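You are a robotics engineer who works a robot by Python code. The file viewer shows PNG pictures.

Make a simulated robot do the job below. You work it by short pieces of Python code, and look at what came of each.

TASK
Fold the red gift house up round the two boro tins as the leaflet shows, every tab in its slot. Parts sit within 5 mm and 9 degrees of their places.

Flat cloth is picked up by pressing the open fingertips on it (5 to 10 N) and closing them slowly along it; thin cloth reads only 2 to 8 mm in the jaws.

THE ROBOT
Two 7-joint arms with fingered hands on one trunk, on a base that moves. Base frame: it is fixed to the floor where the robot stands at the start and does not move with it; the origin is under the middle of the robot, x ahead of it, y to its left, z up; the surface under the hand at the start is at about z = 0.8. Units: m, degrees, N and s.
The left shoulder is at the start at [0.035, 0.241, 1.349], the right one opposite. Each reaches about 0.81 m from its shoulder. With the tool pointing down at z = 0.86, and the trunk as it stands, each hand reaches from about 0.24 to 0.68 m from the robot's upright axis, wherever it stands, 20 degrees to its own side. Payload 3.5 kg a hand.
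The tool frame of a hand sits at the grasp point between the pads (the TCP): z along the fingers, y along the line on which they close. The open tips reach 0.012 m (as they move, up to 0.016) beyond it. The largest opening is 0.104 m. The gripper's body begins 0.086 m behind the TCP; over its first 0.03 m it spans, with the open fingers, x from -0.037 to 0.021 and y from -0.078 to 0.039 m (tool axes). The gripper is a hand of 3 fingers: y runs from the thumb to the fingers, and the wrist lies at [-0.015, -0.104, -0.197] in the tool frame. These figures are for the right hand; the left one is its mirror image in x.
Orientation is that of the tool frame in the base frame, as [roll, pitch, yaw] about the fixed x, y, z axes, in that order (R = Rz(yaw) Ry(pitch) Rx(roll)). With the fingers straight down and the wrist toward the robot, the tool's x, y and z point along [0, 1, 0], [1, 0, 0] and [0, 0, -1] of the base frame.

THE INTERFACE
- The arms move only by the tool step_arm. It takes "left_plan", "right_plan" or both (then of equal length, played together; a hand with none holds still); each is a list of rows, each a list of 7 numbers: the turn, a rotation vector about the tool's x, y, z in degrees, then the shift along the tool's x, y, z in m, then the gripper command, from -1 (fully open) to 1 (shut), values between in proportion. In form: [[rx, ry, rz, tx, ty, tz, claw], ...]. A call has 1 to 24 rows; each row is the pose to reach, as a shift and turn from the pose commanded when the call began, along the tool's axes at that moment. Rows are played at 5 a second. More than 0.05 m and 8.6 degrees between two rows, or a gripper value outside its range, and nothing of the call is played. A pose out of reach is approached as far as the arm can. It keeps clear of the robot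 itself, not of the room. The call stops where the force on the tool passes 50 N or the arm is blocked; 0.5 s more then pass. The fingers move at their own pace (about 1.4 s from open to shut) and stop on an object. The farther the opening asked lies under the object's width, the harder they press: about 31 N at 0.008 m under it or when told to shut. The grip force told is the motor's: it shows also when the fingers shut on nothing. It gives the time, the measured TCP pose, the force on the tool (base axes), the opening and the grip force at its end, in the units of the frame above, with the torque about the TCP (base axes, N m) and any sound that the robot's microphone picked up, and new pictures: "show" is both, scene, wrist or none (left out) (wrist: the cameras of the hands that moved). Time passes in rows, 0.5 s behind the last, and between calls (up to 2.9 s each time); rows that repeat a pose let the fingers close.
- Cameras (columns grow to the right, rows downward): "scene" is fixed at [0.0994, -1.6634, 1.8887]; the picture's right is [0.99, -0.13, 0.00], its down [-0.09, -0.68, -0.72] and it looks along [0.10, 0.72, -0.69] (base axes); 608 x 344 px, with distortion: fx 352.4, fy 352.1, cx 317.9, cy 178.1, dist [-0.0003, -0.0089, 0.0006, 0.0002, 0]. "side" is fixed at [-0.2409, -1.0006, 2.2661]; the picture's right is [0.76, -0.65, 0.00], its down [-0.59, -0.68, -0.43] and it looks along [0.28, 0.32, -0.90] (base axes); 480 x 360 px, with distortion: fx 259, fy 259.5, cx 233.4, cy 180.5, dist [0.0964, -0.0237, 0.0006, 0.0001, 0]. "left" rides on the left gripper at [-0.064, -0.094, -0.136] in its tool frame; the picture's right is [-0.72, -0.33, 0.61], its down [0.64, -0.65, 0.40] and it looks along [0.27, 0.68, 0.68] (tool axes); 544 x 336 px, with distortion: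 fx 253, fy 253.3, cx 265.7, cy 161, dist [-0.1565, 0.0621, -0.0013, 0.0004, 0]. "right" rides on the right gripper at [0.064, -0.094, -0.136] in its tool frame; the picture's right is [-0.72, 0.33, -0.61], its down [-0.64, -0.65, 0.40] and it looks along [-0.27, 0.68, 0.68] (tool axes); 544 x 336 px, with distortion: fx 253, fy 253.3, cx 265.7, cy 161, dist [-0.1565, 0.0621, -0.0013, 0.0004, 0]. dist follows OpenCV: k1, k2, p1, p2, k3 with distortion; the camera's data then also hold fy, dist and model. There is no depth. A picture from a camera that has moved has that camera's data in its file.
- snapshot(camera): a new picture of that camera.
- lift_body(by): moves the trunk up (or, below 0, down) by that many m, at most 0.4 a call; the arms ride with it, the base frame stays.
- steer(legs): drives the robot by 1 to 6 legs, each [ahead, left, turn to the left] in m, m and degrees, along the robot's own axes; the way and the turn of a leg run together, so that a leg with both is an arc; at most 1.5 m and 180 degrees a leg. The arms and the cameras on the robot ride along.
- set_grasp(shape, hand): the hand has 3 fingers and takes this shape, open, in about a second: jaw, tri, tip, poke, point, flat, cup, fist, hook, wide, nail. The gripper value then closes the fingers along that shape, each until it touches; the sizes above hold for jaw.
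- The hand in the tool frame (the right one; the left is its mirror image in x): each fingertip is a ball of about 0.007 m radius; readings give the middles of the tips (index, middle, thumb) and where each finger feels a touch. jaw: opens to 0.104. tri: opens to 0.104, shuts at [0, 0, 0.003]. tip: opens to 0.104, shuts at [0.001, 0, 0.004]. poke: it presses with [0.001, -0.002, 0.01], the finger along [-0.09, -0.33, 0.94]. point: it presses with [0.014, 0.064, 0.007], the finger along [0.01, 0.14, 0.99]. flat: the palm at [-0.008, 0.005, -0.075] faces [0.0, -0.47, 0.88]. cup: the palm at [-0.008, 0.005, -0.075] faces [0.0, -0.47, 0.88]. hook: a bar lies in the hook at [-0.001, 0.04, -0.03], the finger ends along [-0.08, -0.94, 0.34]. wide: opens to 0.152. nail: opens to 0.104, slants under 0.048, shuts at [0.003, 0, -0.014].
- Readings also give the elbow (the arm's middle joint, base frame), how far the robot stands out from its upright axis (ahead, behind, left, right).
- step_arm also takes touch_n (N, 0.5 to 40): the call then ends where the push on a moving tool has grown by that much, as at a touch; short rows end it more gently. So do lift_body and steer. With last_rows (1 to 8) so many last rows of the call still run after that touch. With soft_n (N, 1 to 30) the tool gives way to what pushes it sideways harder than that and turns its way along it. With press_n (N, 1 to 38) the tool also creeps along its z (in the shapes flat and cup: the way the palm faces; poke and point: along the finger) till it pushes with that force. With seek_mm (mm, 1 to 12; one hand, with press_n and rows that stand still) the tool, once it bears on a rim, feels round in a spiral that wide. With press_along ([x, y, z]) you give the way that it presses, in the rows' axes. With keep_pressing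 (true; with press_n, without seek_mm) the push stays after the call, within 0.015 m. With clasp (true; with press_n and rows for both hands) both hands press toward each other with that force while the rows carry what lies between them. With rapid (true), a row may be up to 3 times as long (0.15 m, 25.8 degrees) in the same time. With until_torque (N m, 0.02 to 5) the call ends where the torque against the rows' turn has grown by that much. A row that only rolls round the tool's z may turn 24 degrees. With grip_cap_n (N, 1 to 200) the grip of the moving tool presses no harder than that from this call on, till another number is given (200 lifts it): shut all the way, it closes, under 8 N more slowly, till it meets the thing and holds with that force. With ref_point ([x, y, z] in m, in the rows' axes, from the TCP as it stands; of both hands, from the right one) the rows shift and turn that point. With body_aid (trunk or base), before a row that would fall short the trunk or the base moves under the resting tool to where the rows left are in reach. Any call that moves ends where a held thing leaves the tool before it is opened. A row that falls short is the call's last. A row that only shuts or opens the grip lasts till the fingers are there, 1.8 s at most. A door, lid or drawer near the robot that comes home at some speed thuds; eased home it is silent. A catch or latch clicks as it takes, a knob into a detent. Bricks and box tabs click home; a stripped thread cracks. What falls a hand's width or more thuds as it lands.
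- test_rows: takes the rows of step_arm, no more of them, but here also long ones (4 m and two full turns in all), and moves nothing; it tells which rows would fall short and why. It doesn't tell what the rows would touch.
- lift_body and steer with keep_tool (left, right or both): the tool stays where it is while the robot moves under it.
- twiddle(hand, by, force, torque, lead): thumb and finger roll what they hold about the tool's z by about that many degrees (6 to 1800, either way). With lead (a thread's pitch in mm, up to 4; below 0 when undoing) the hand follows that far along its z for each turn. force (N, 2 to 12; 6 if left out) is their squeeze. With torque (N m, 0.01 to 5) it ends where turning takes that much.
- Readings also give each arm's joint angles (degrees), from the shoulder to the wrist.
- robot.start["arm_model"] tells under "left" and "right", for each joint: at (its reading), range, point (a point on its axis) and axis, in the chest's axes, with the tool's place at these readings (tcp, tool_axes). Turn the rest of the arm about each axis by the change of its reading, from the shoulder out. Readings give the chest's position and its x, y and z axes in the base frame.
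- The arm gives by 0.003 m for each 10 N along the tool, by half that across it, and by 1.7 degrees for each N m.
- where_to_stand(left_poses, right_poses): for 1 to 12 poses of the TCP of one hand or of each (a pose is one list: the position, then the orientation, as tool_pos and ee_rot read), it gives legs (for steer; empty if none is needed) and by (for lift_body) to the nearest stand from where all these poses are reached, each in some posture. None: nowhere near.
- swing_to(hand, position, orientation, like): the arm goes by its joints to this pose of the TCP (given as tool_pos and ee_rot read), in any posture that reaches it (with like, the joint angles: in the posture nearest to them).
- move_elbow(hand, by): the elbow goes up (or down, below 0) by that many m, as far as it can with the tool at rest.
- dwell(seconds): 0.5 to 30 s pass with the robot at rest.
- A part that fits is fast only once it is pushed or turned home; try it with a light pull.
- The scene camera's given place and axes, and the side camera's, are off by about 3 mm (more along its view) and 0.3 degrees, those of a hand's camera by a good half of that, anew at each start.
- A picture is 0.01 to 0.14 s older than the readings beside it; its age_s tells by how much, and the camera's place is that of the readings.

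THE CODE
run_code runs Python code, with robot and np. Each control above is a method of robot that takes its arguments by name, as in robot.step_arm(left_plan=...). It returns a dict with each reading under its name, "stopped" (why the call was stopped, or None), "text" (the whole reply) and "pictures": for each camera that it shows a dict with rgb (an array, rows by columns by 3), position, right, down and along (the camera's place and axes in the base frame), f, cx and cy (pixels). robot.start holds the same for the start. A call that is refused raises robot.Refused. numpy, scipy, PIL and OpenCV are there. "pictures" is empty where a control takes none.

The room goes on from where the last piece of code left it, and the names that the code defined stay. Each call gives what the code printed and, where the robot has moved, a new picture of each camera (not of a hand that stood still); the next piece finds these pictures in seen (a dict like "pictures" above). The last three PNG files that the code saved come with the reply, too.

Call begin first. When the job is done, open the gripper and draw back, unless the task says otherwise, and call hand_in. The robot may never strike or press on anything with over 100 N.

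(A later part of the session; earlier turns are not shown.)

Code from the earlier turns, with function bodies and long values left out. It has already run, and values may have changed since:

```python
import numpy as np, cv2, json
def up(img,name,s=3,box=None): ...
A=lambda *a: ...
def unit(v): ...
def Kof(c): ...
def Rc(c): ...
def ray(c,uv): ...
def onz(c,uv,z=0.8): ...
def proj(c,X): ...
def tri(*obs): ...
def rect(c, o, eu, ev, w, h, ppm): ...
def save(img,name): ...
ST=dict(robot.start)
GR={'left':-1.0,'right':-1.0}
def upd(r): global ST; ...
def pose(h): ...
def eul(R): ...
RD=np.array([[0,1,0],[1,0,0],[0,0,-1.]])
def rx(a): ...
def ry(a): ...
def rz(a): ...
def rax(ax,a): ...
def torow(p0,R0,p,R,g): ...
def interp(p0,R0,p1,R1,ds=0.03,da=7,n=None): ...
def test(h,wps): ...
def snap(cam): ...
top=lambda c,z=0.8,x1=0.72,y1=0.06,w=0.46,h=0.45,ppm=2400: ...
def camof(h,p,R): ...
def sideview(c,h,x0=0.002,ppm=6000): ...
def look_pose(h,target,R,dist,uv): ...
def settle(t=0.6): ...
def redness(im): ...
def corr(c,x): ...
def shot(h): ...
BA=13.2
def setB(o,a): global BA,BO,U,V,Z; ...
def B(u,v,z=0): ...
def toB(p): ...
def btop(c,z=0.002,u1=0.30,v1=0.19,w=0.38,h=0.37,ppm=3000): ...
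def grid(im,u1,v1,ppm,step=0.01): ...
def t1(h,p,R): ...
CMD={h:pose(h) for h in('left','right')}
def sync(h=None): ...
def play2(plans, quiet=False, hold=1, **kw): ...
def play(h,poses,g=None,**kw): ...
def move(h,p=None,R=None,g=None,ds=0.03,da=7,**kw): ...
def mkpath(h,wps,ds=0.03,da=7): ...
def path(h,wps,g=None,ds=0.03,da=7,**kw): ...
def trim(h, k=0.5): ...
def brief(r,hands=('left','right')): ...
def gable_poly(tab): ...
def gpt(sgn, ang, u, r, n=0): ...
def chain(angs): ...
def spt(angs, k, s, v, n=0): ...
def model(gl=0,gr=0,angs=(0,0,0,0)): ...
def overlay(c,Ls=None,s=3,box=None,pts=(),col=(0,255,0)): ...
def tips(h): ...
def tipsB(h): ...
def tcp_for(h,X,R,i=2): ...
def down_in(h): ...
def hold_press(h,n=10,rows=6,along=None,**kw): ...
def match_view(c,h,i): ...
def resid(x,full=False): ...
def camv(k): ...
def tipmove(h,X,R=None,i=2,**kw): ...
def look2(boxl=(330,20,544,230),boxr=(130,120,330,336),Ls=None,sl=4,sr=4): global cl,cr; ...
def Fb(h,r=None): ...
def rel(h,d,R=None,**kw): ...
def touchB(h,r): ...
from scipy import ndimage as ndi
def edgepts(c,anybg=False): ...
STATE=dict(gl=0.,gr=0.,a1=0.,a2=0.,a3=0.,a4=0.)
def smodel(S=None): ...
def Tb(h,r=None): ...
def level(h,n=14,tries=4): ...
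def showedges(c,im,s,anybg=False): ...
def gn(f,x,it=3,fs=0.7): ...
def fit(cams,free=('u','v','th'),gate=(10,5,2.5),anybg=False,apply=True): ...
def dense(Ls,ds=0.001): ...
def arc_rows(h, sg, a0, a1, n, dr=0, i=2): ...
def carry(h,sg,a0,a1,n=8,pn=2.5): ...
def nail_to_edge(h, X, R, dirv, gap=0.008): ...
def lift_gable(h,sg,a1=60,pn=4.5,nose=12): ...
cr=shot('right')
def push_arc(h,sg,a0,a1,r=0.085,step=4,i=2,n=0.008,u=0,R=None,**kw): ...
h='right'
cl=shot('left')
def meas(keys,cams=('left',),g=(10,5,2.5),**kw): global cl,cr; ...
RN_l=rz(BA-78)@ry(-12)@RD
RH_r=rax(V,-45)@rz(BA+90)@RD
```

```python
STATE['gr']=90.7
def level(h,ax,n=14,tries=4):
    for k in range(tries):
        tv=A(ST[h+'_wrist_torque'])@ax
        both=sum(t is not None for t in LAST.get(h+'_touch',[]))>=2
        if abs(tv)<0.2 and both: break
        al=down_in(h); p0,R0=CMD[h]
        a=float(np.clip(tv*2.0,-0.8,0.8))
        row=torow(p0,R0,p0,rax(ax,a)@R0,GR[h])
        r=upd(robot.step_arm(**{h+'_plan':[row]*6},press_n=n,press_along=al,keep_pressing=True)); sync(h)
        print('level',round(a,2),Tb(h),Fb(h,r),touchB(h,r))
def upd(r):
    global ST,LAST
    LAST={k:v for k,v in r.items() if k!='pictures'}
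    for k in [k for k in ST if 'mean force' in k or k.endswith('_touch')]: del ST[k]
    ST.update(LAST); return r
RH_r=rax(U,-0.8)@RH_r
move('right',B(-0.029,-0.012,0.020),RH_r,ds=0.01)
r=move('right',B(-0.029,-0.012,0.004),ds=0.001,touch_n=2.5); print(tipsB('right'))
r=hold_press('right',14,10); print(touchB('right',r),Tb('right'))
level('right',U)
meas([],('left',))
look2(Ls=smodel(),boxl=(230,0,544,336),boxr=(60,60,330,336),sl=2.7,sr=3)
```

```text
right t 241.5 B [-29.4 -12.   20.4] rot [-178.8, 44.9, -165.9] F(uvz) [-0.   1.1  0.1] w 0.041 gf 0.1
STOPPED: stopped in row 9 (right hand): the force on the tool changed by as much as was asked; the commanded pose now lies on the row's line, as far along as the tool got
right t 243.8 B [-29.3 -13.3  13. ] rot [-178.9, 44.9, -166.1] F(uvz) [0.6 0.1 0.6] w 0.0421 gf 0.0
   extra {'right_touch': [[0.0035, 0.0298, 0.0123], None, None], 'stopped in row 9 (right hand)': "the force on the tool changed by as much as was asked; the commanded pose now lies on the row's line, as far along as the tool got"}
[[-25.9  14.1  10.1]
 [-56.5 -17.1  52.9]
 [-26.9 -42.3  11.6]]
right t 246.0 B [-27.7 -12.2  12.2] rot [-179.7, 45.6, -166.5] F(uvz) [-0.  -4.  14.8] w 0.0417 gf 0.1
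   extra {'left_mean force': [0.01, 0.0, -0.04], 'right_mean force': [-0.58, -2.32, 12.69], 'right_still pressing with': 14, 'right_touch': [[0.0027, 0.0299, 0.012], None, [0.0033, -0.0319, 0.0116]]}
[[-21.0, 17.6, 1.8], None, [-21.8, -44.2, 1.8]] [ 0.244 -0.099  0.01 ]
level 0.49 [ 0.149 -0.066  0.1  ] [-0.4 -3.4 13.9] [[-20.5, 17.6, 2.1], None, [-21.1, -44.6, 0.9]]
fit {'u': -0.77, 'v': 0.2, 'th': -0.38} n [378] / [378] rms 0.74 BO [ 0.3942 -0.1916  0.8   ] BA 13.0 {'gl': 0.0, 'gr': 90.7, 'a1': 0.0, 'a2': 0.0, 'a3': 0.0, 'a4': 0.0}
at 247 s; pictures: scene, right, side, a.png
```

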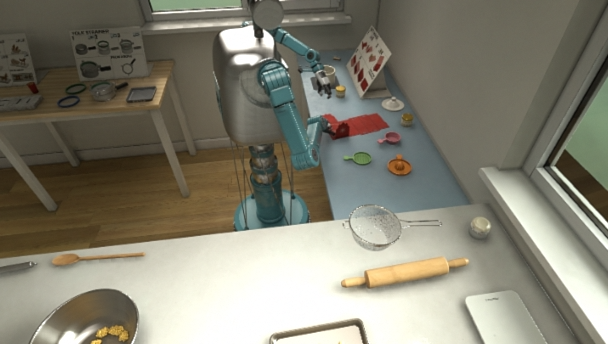

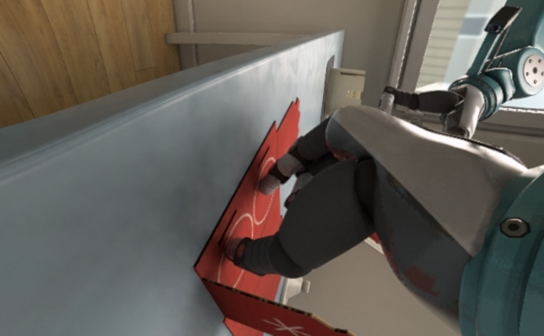

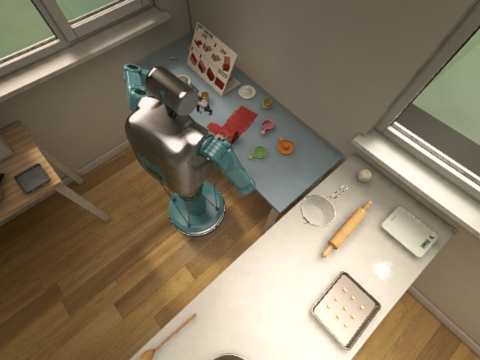

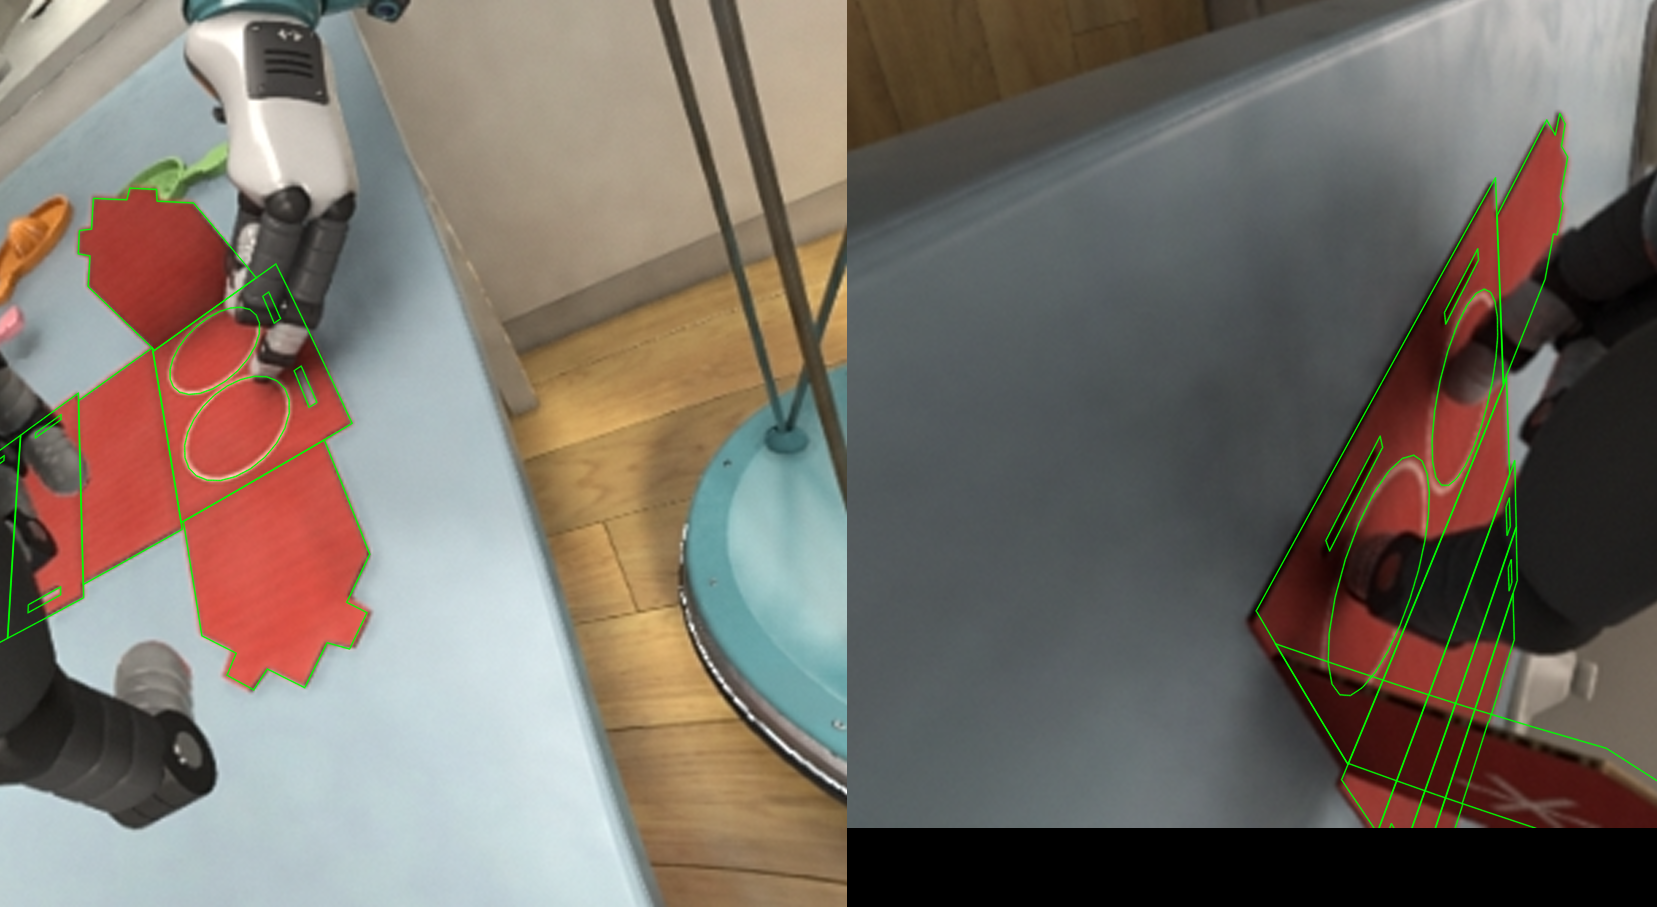

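```python
def lift_edge(h,ptf,axis,dirf,a1=36,pn=4.5,nose=10,n=22,dr=-0.0015):
    p0,R0=CMD[h]; ap0=ptf(0,0); rows=[]
    for a in np.linspace(0,a1,n+1)[1:]:
        T=rax(axis,nose*np.clip((a-3)/15,0,1))
        rows.append((ptf(a,dr*a/a1)+T@(p0-ap0),T@R0))
    r=play(h,rows,press_n=pn,press_along=list(map(float,R0.T@dirf(a1*0.45))),quiet=True)
    print(r['stopped'],tipsB(h)[2],touchB(h,r),Fb(h,r)); return r
RN_l=rz(BA-80)@ry(-12)@RD
h='left'
tipmove(h,B(0,0.178,0.03),RN_l,quiet=True); settle(); trim(h); meas([],('left',))
nail_to_edge(h,B(0,0.167),RN_l,-V)
r=lift_edge(h,lambda a,dr:gpt(1,a,0,0.0985+dr),-U,lambda a:-(V*np.cos(np.radians(a))+Z*np.sin(np.radians(a))))
STATE['gl']=20.; meas(['gl'],('left',),g=(30,15,5,2.5))
look2(Ls=smodel(),boxl=(230,60,450,336),boxr=(160,0,380,270),sl=3.5,sr=3.5)
```

```text
fit {'u': -1.6, 'v': 1.5, 'th': 0.3} n [324] / [326] rms 0.72 BO [ 0.3923 -0.1905  0.8   ] BA 13.3 {'gl': 0.0, 'gr': 90.7, 'a1': 0.0, 'a2': 0.0, 'a3': 0.0, 'a4': 0.0}
down True [ -0.5 175.    7.7] [-0.5 -0.8 -0.5]
edge True [ -0.6 174.    8.8] [-0.4 -0.5  1.8] [None, None, [1.9, 170.5, 0.8]]
None [ -1.8 121.   58.3] [] [ 0.3  0.2 -0.7]
fit {'u': 1.24, 'v': -1.82, 'th': -0.43, 'gl': -20.53} n [431] / [440] rms 0.98 BO [ 0.394  -0.1919  0.8   ] BA 12.87 {'gl': -0.5, 'gr': 90.7, 'a1': 0.0, 'a2': 0.0, 'a3': 0.0, 'a4': 0.0}
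at 260 s; pictures: scene, right, left, side, a.png
```

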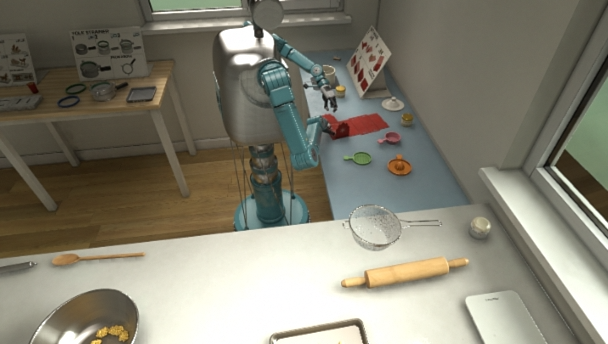

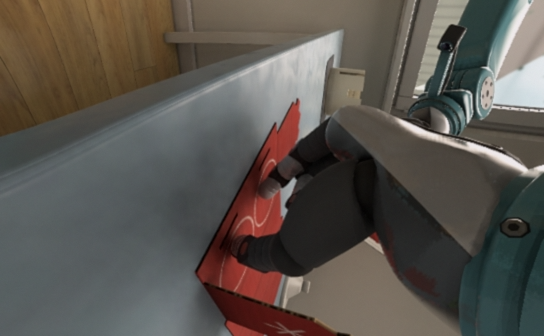

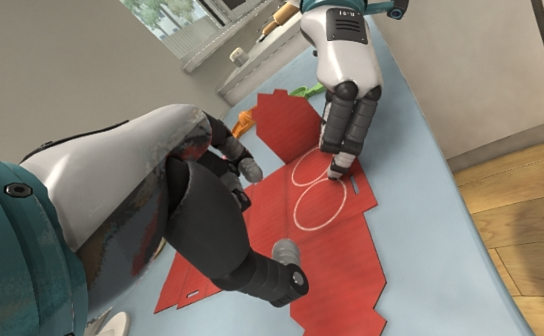

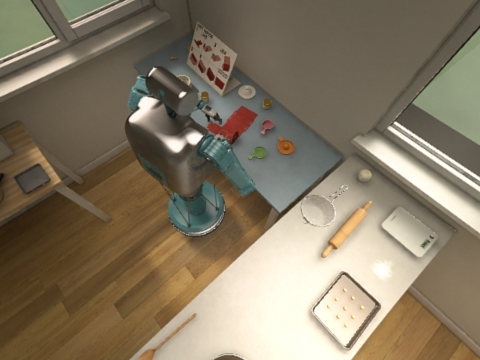

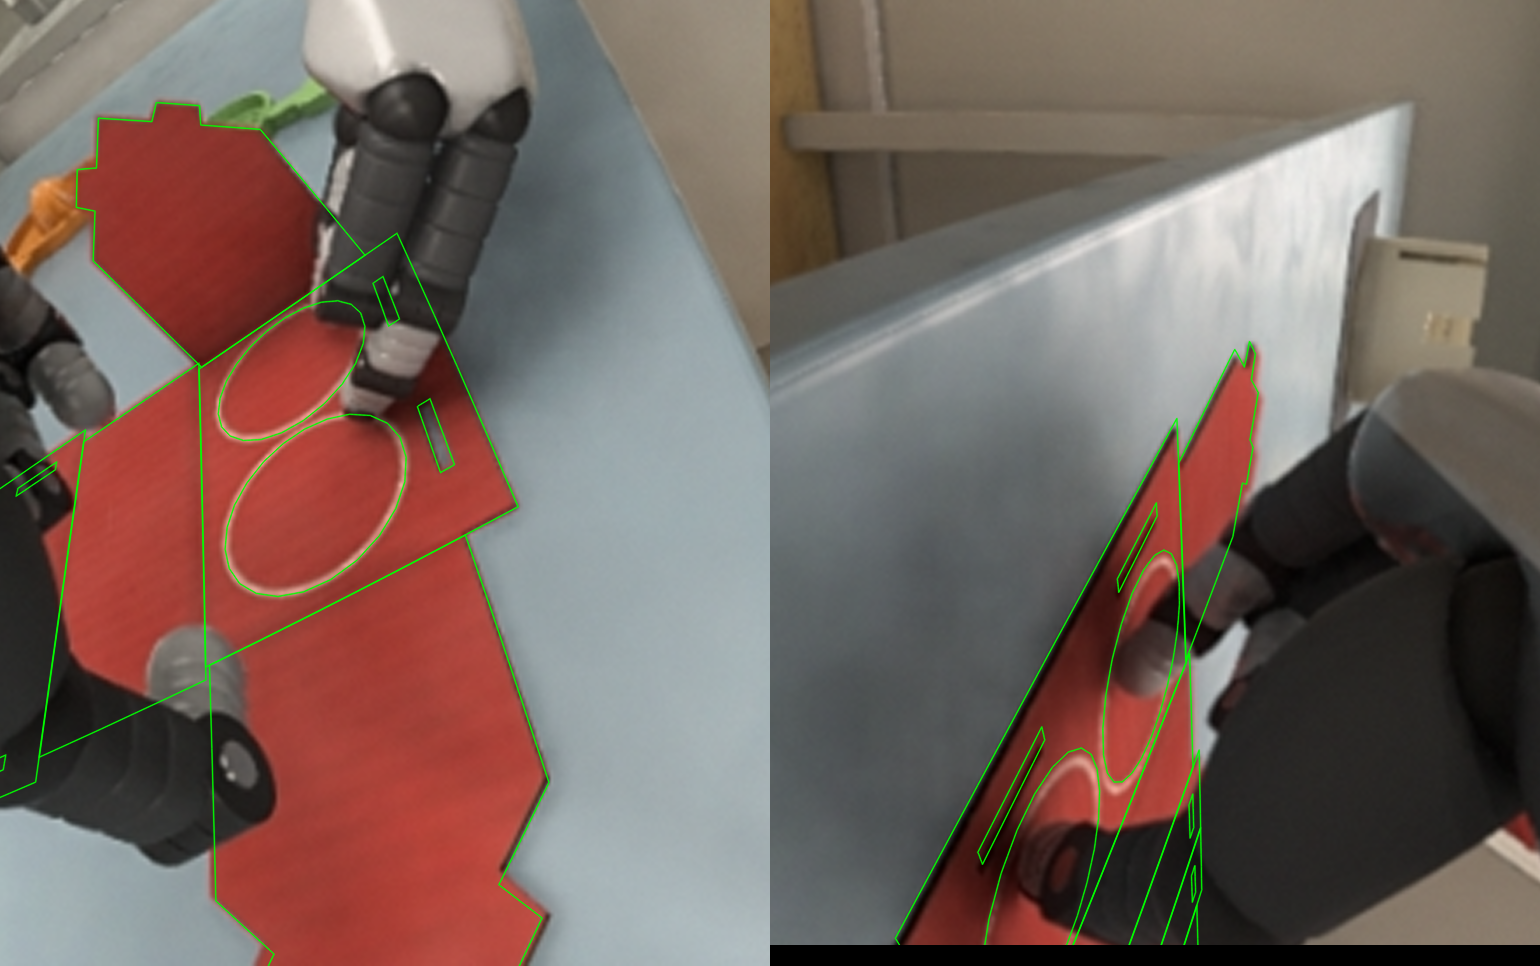

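```python
STATE['gl']=0.
def nail_to_edge(h,X,R,dirv,gap=0.0075):
    dirv=unit(dirv); S_=A(X)-dirv*gap
    tipmove(h,S_+Z*0.03,R,quiet=True); tipmove(h,S_+Z*0.0125,R,ds=0.005,quiet=True)
    r=tipmove(h,S_+Z*0.004,R,ds=0.001,touch_n=1.8,quiet=True); print('down',r['stopped'] is not None,tipsB(h)[2],Fb(h,r))
    for k in range(8):
        r=move(h,CMD[h][0]+dirv*0.0012,hold=2,quiet=True); f=A(r.get(h+'_mean force',r[h+'_contact_force']))
        print(' edge',tipsB(h)[2],Fb(h,r),touchB(h,r))
        if -f@dirv>3.0: return True
    return False
tipmove(h,B(0,0.178,0.06),RN_l,quiet=True)
ok=nail_to_edge(h,B(0,0.1675),RN_l,-V)
if ok:
    r=lift_edge(h,lambda a,dr:gpt(1,a,0,0.0985+dr),-U,lambda a:-(V*np.cos(np.radians(a))+Z*np.sin(np.radians(a))))
    STATE['gl']=20.; meas(['gl'],('left',),g=(30,15,5,2.5))
look2(Ls=smodel(),boxl=(230,60,450,336),boxr=(160,0,380,270),sl=3.5,sr=3.5)
```

```text
down True [  1.6 174.8   7.9] [0.5 0.4 0.8]
 edge [  1.6 174.8   7.9] [ 0.3 -0.2  0.4] []
 edge [  1.1 174.    7.7] [-0.   0.8  1.1] [None, None, [3.4, 173.2, -0.3]]
 edge [  0.9 172.3   9.1] [0.3 1.8 2.4] [None, None, [2.3, 168.9, 1.0]]
 edge [  0.9 172.1   9.1] [0.3 2.9 2.5] [None, None, [1.7, 168.7, 1.8]]
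 edge [  0.3 171.3   8.2] [-0.3  4.   2.5] [None, None, [1.0, 166.3, 0.4]]
None [  1.  154.3  65.6] [] [ 0.5 -0.4  0.6]
fit {'u': 0.05, 'v': -0.38, 'th': 0.24, 'gl': -13.41} n [297] / [297] rms 0.79 BO [ 0.3941 -0.1923  0.8   ] BA 13.12 {'gl': 6.6, 'gr': 90.7, 'a1': 0.0, 'a2': 0.0, 'a3': 0.0, 'a4': 0.0}
at 274 s; pictures: scene, left, side, a.png
```

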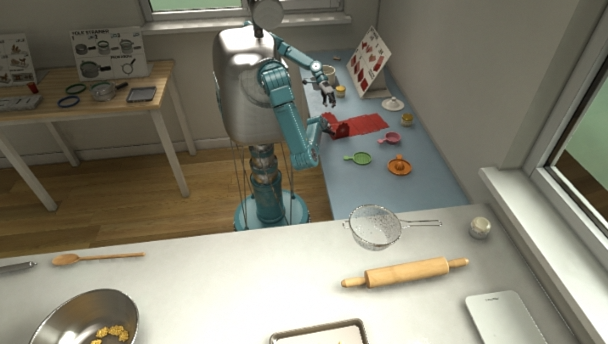

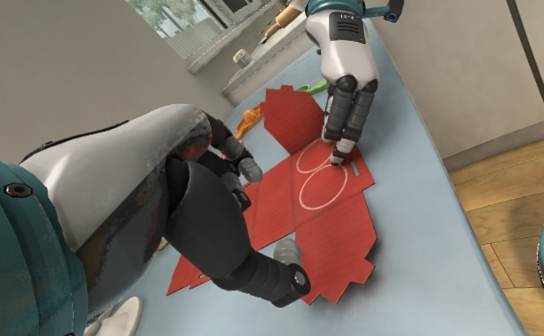

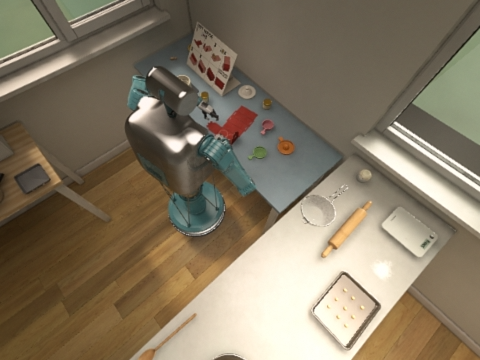

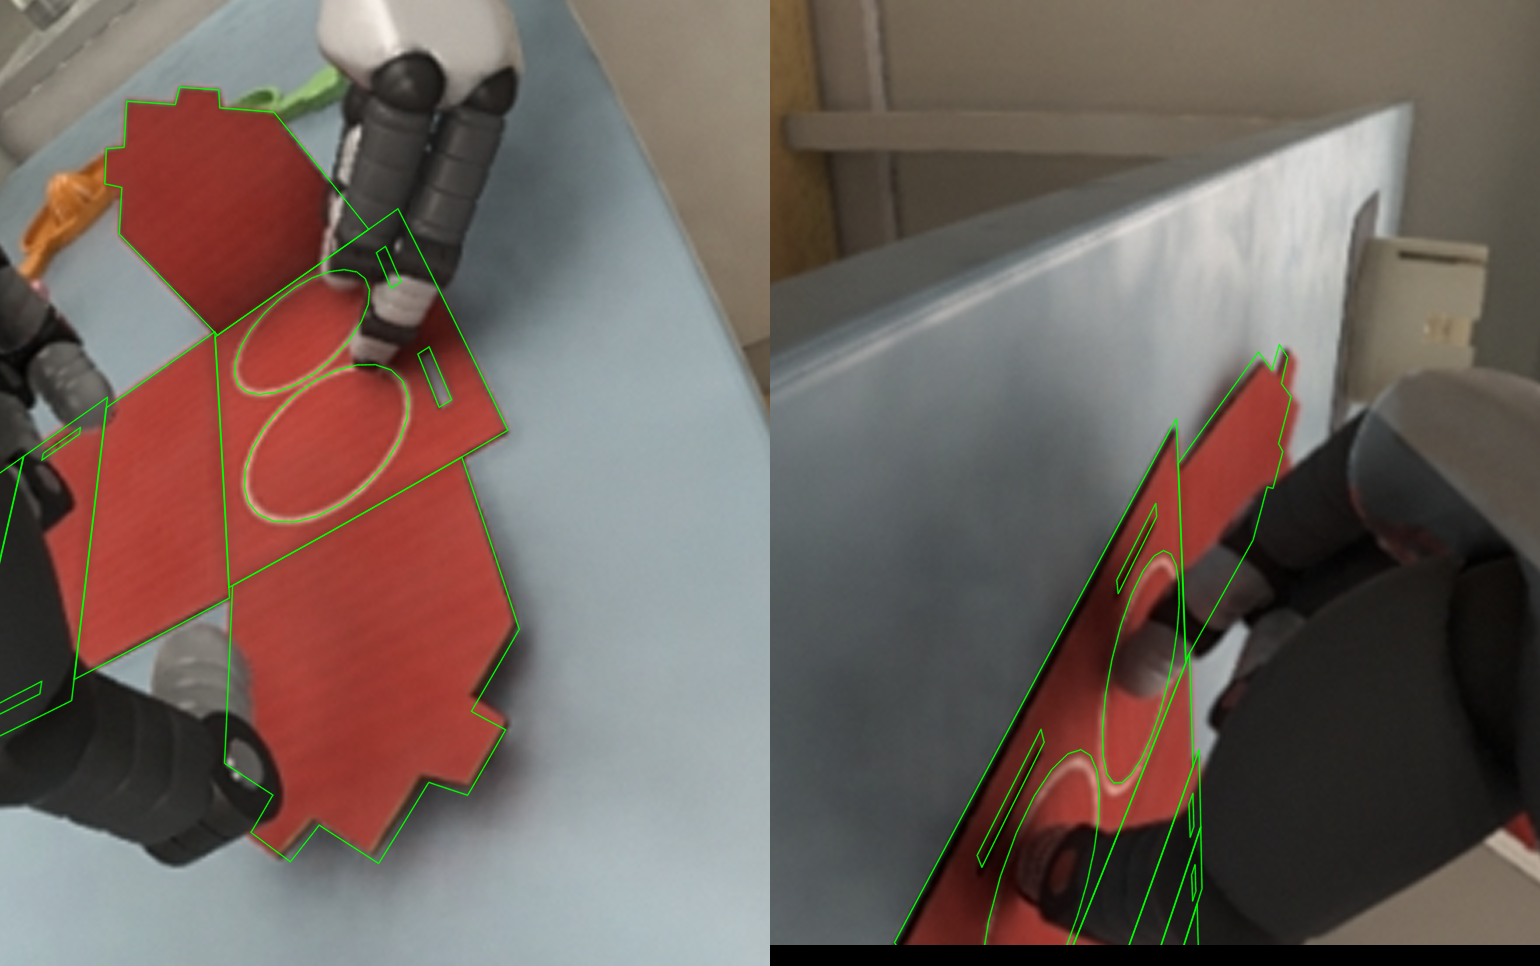

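```python
def slide_under(h,X,R,dirv,gap=0.012,dist=0.014):
    dirv=unit(dirv); S_=A(X)-dirv*gap
    tipmove(h,S_+Z*0.03,R,quiet=True); tipmove(h,S_+Z*0.0125,R,ds=0.005,quiet=True)
    r=tipmove(h,S_+Z*0.004,R,ds=0.001,touch_n=1.8,quiet=True); print('down',r['stopped'] is not None,tipsB(h)[2],Fb(h,r))
    for k in range(int(round(dist/0.002))):
        r=move(h,CMD[h][0]+dirv*0.002,ds=0.001,hold=2,quiet=True); f=A(r.get(h+'_mean force',r[h+'_contact_force']))
        print(' in',tipsB(h)[2],Fb(h,r),touchB(h,r))
        if -f@dirv>3.5: return False
    return True
tipmove(h,B(0,0.18,0.06),RN_l,quiet=True)
ok=slide_under(h,B(0,0.1665),RN_l,-V)
look2(Ls=smodel(),boxl=(230,130,380,320),boxr=(200,30,360,220),sl=5,sr=5)
```

```text
down True [ -0.6 176.7   8.4] [ 0.4 -0.1 -0.1]
 in [  0.2 175.2   8.4] [-0.4  0.1  0.1] []
 in [  1.2 174.1   7.6] [-0.2  0.1  0.3] []
 in [  0.2 171.8   8.9] [ 0.6  0.3 -0.3] []
 in [  0.4 170.4   6.5] [-0.1  0.3  0.9] [None, None, [3.0, 166.8, -1.4]]
 in [  0.6 167.8   7.9] [0.2 0.7 1.7] [None, None, [4.4, 163.8, 1.2]]
 in [  0.8 165.9   8.6] [0.1 0.2 1.4] [None, None, [3.6, 163.1, 1.1]]
 in [  1.3 163.1   8.1] [0.1 0.1 0.9] [None, None, [2.8, 162.3, 0.9]]
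at 285 s; pictures: scene, left, side, a.png
```

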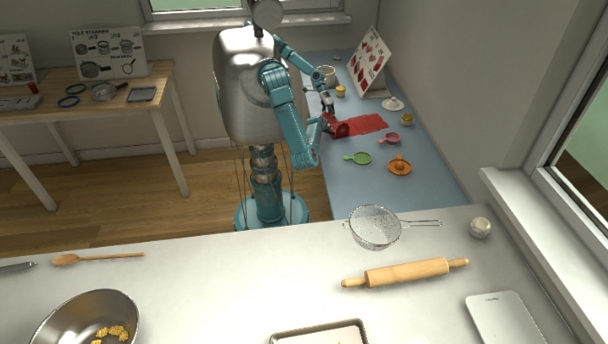

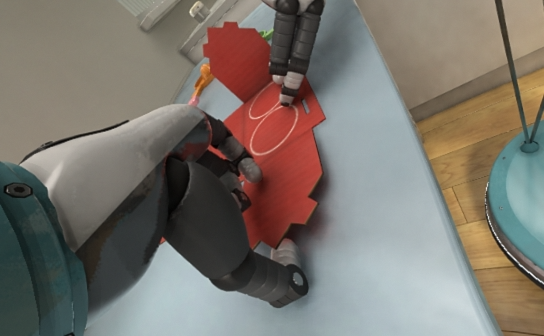

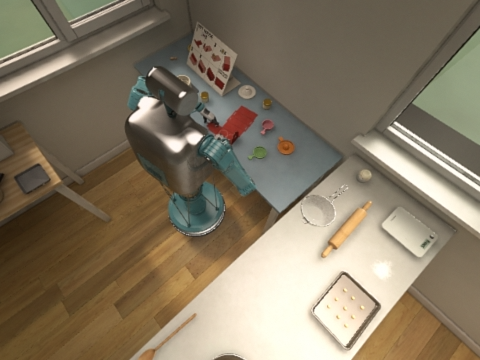

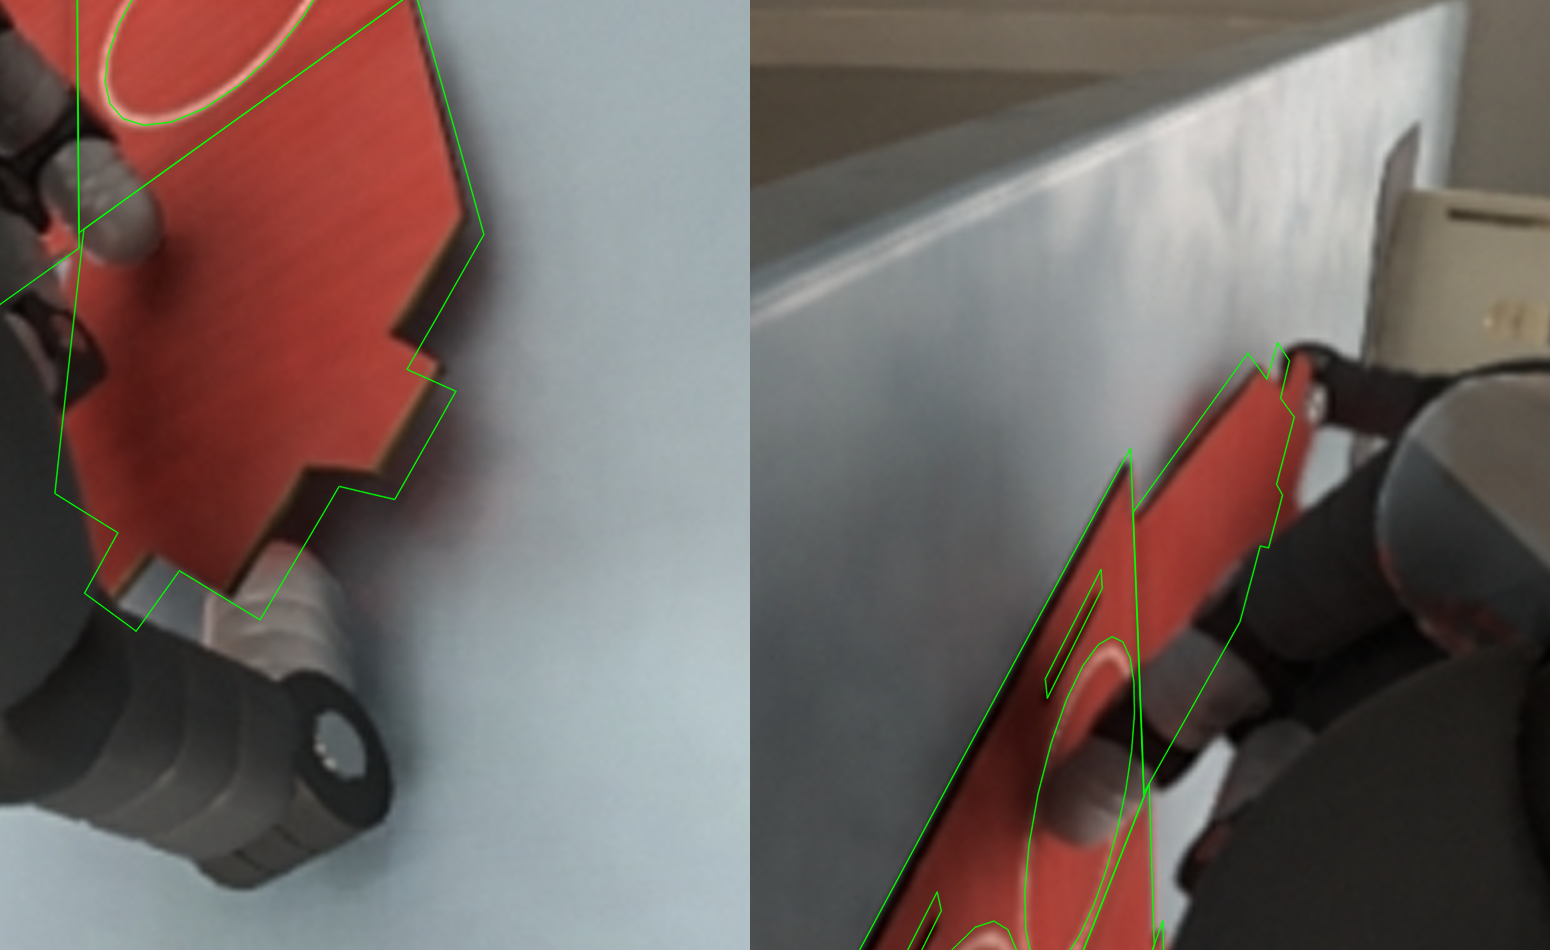

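```python
rel('right',(0,0,0.012),ds=0.003,quiet=True); settle(); sync('right'); print(tipsB('right'))
move('right',B(-0.040,-0.013,0.019),ds=0.005,quiet=True)
r=move('right',B(-0.040,-0.013,0.004),ds=0.001,touch_n=2.5,quiet=True)
r=hold_press('right',10,8); print(touchB('right',r),Tb('right'))
STATE['gl']=10.; meas(['gl'])
h='left'
tipmove(h,gpt(1,15,0,0.09,0.008),ds=0.003,quiet=True)
push_arc(h,1,15,85,touch_n=5)
R2=rz(BA-52)@ry(-12)@RD
tipmove(h,gpt(1,85,0,0.085,0.008),R2,da=4,quiet=True)
push_arc(h,1,85,119,touch_n=5,hold=4)
STATE['gl']=121.; meas(['gl'])
im1=overlay(cl,smodel(),3,(200,0,544,336))
push_arc(h,1,119,72)
STATE['gl']=84.; meas(['gl'],g=(25,10,5,2.5))
save(np.hstack([im1,overlay(cl,smodel(),3,(200,0,480,336))]),'a.png')
```

```text
[[-23.8  15.   12.4]
 [-53.9 -17.4  54.9]
 [-23.9 -42.5  13. ]]
right t 293.3 B [-41.  -10.7  12.1] rot [179.6, 45.6, -167.1] F(uvz) [-1.5 -0.7 10. ] w 0.0425 gf 0.1
   extra {'left_mean force': [-0.09, -0.12, 1.18], 'left_touch': [None, None, [0.0018, -0.0321, -0.0043]], 'right_mean force': [-1.15, -0.78, 9.1], 'right_still pressing with': 10, 'right_touch': [[0.0037, 0.0302, 0.0121], None, [0.0031, -0.0312, 0.0112]]}
[[-35.0, 19.6, 1.1], None, [-35.1, -41.8, 1.9]] [ 0.205 -0.048 -0.07 ]
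fit {'u': 1.35, 'v': 0.18, 'th': 0.42, 'gl': -1.32} n [140] / [140] rms 0.64 BO [ 0.3954 -0.1918  0.8   ] BA 13.54 {'gl': 8.7, 'gr': 90.7, 'a1': 0.0, 'a2': 0.0, 'a3': 0.0, 'a4': 0.0}
arc 85 None [-4.2 85.2 86.5] [0.2 0.3 0. ] [None, None, [-3.5, 77.8, 86.6]]
arc 119 None [ 0.6 34.7 80.4] [-0.1  0.3  0.1] []
fit {'u': -1.23, 'v': 0.09, 'th': -0.02, 'gl': 0.0} n [464] / [475] rms 0.56 BO [ 0.3942 -0.192   0.8   ] BA 13.52 {'gl': 121.0, 'gr': 90.7, 'a1': 0.0, 'a2': 0.0, 'a3': 0.0, 'a4': 0.0}
arc 72 None [ -1.2 103.4  79.2] [ 0.1 -0.6 -0.1] []
fit {'u': -0.1, 'v': 1.63, 'th': 0.02, 'gl': 0.0} n [453] / [458] rms 0.45 BO [ 0.3937 -0.1905  0.8   ] BA 13.54 {'gl': 84.0, 'gr': 90.7, 'a1': 0.0, 'a2': 0.0, 'a3': 0.0, 'a4': 0.0}
at 307 s; pictures: scene, right, left, side, a.png
```

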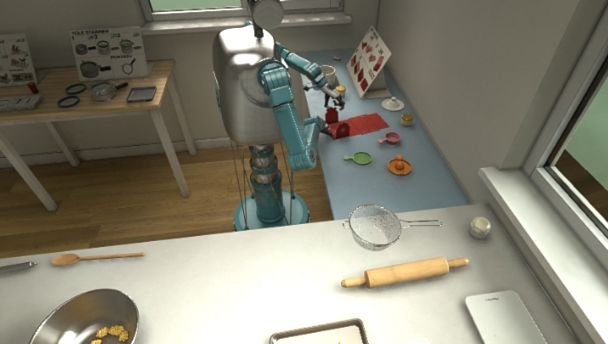

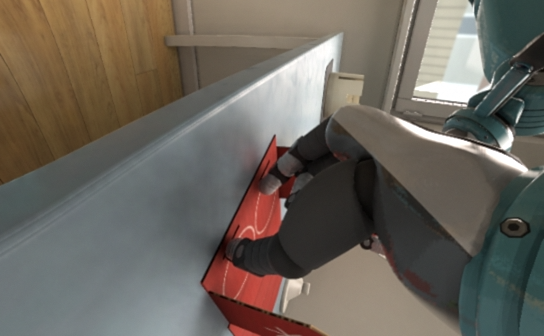

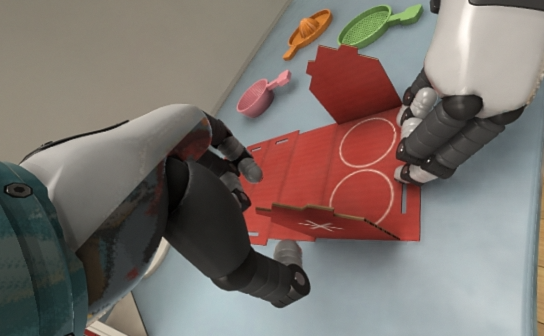

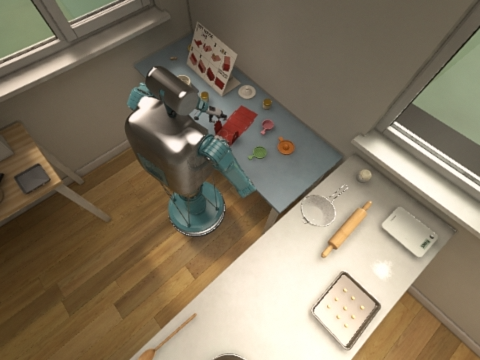

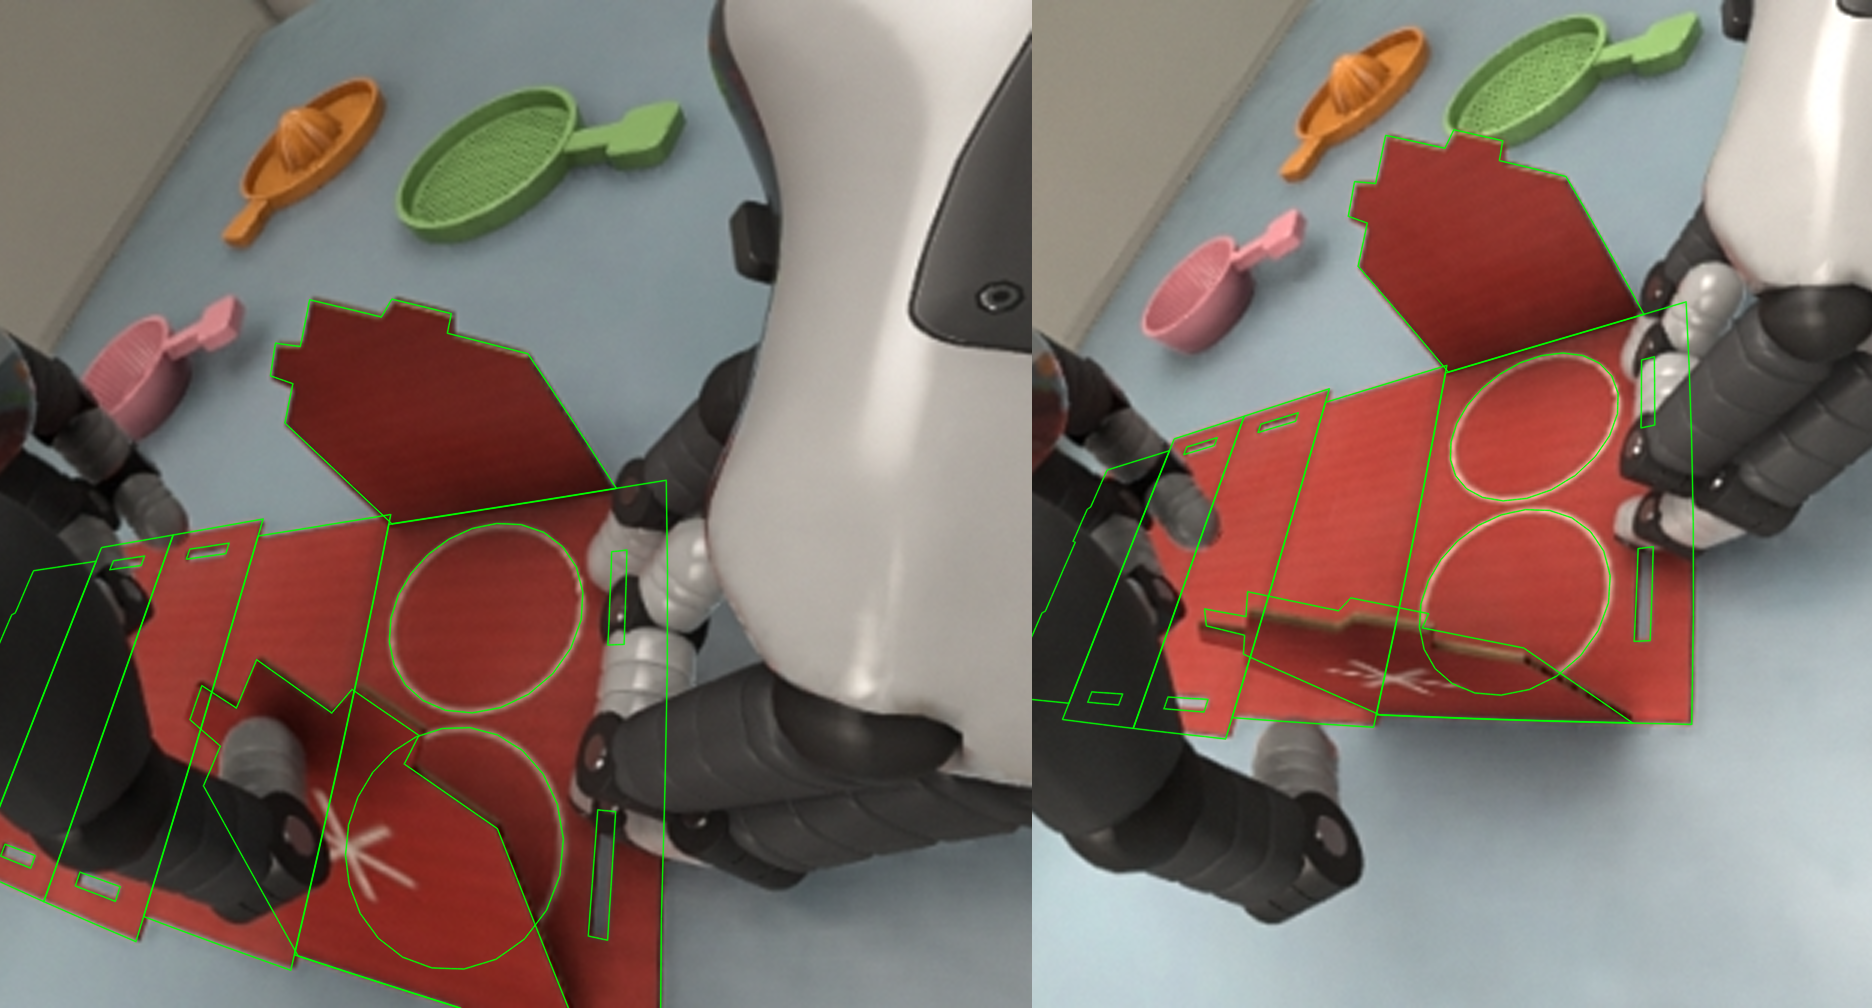

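```python
def tan_angle(c,sg,lo=70,hi=100,side=-1):
    im=c['rgb'].astype(np.float32); t=(im[...,1]-im[...,2])/(im.sum(2)+30)
    pl_=gable_poly(0.009 if sg>0 else 0.0065); segs=[(pl_[1],pl_[2]),(pl_[3],pl_[4]),(pl_[5],pl_[6])]
    P_=np.vstack([np.linspace(a,b,12)[2:-2] for a,b in segs]); P_[:,0]*=side
    an=np.arange(lo,hi,0.1); sc=[]
    for a in an:
        q=proj(c,[gpt(sg,a,u,r) for u,r in P_]); sc.append(ndi.map_coordinates(t,[q[:,1],q[:,0]],order=1).mean())
    sc=A(sc); sc-=np.median(sc); k=sc>0.5*sc.max(); a=float((an[k]*sc[k]).sum()/sc[k].sum()); print('tan angle',round(a,2),'width',k.sum()*0.1,'peak',sc.max().round(3)); return a
STATE['gl']=tan_angle(cl,1)
push_arc(h,1,72,125,touch_n=5,hold=4)
push_arc(h,1,125,74)
meas([]); STATE['gl']=tan_angle(cl,1)
save(overlay(cl,smodel(),5,(220,30,450,270)),'a.png')
```

```text
tan angle 81.93 width 1.6 peak 0.06
arc 125 None [ 1.5 27.7 75. ] [-0.   0.3 -0. ] []
arc 74 None [  0.7 101.8  82.2] [ 0.1  0.2 -0.6] []
fit {'u': 1.02, 'v': -1.08, 'th': -0.11} n [431] / [435] rms 0.51 BO [ 0.3949 -0.1913  0.8   ] BA 13.43 {'gl': 81.9, 'gr': 90.7, 'a1': 0.0, 'a2': 0.0, 'a3': 0.0, 'a4': 0.0}
tan angle 89.83 width 1.8 peak 0.058
at 314 s; pictures: scene, side, a.png
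```

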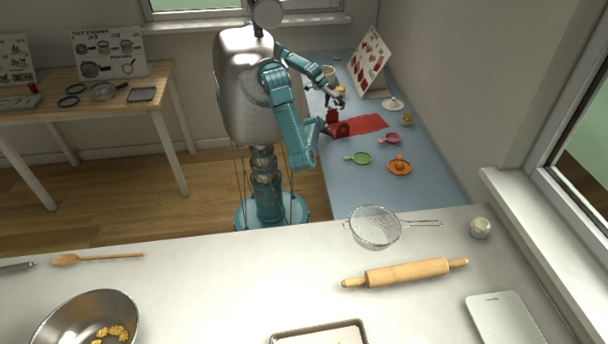

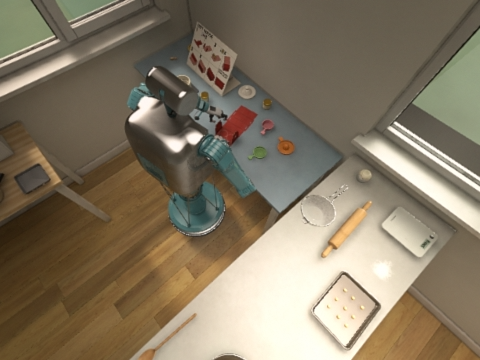

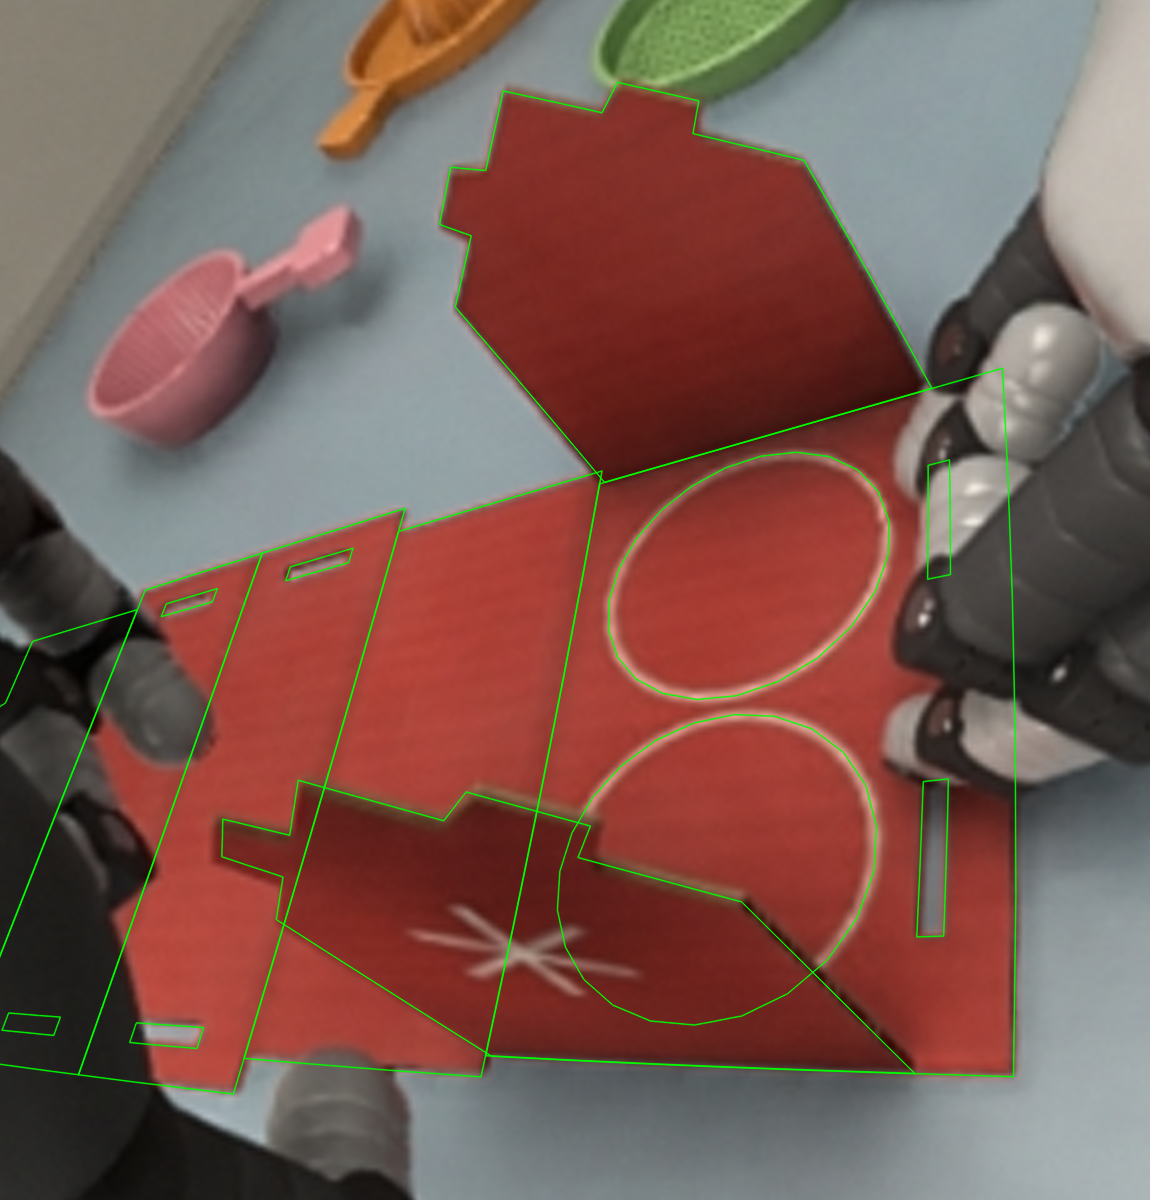

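```python
rel('left',(0,0.015,0.07),ds=0.015,quiet=True)
rel('right',(-0.005,0,0.03),ds=0.005,quiet=True); path('right',[(B(-0.07,-0.03,0.14),None),(B(-0.02,-0.2,0.2),rz(BA)@RD)],quiet=True)
def cam_pose(h,C,R): return A(C)-camof(h,A(0,0,0),R)['position']
views2=[]
for h,sg in(('left',1),('right',-1)):
    R=rz(BA)@ry(5)@RD if False else rz(BA)@RD
    p=cam_pose(h,B(-0.085,sg*0.0685,0.27),R); print(toB(p)); t1(h,p,R)
    move(h,p+Z*0.03,R,quiet=True); move(h,p,R,quiet=True)
settle(); trim('left'); trim('right')
for h,sg in(('left',1),('right',-1)):
    meas([],(h,)); c=cl if h=='left' else cr
    print(toB(c['position'])); tan_angle(c,sg,80,100)
    views2.append(overlay(c,smodel(),3.5,(230,0,470,336) if sg>0 else (60,0,300,336)))
save(np.hstack(views2),'a.png')
```

```text
[0.0088 0.1323 0.1367]
left [ 0.373 -0.061  0.937] [180.   0. 103.] every row is in reach
[ 0.0091 -0.1334  0.1322]
right [ 0.435 -0.319  0.932] [180.   0. 103.] every row is in reach
fit {'u': 0.48, 'v': -0.44, 'th': 0.19} n [403] / [403] rms 0.53 BO [ 0.3955 -0.1916  0.8   ] BA 13.62 {'gl': 89.8, 'gr': 90.7, 'a1': 0.0, 'a2': 0.0, 'a3': 0.0, 'a4': 0.0}
[-0.0832  0.0714  0.2717]
tan angle 89.96 width 1.9000000000000001 peak 0.045
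fit {'u': -0.62, 'v': 2.08, 'th': -0.16} n [281] / [281] rms 0.53 BO [ 0.3944 -0.1897  0.8   ] BA 13.47 {'gl': 89.8, 'gr': 90.7, 'a1': 0.0, 'a2': 0.0, 'a3': 0.0, 'a4': 0.0}
[-0.0842 -0.0679  0.2686]
tan angle 89.91 width 2.0 peak 0.042
at 327 s; pictures: scene, right, left, side, a.png
```

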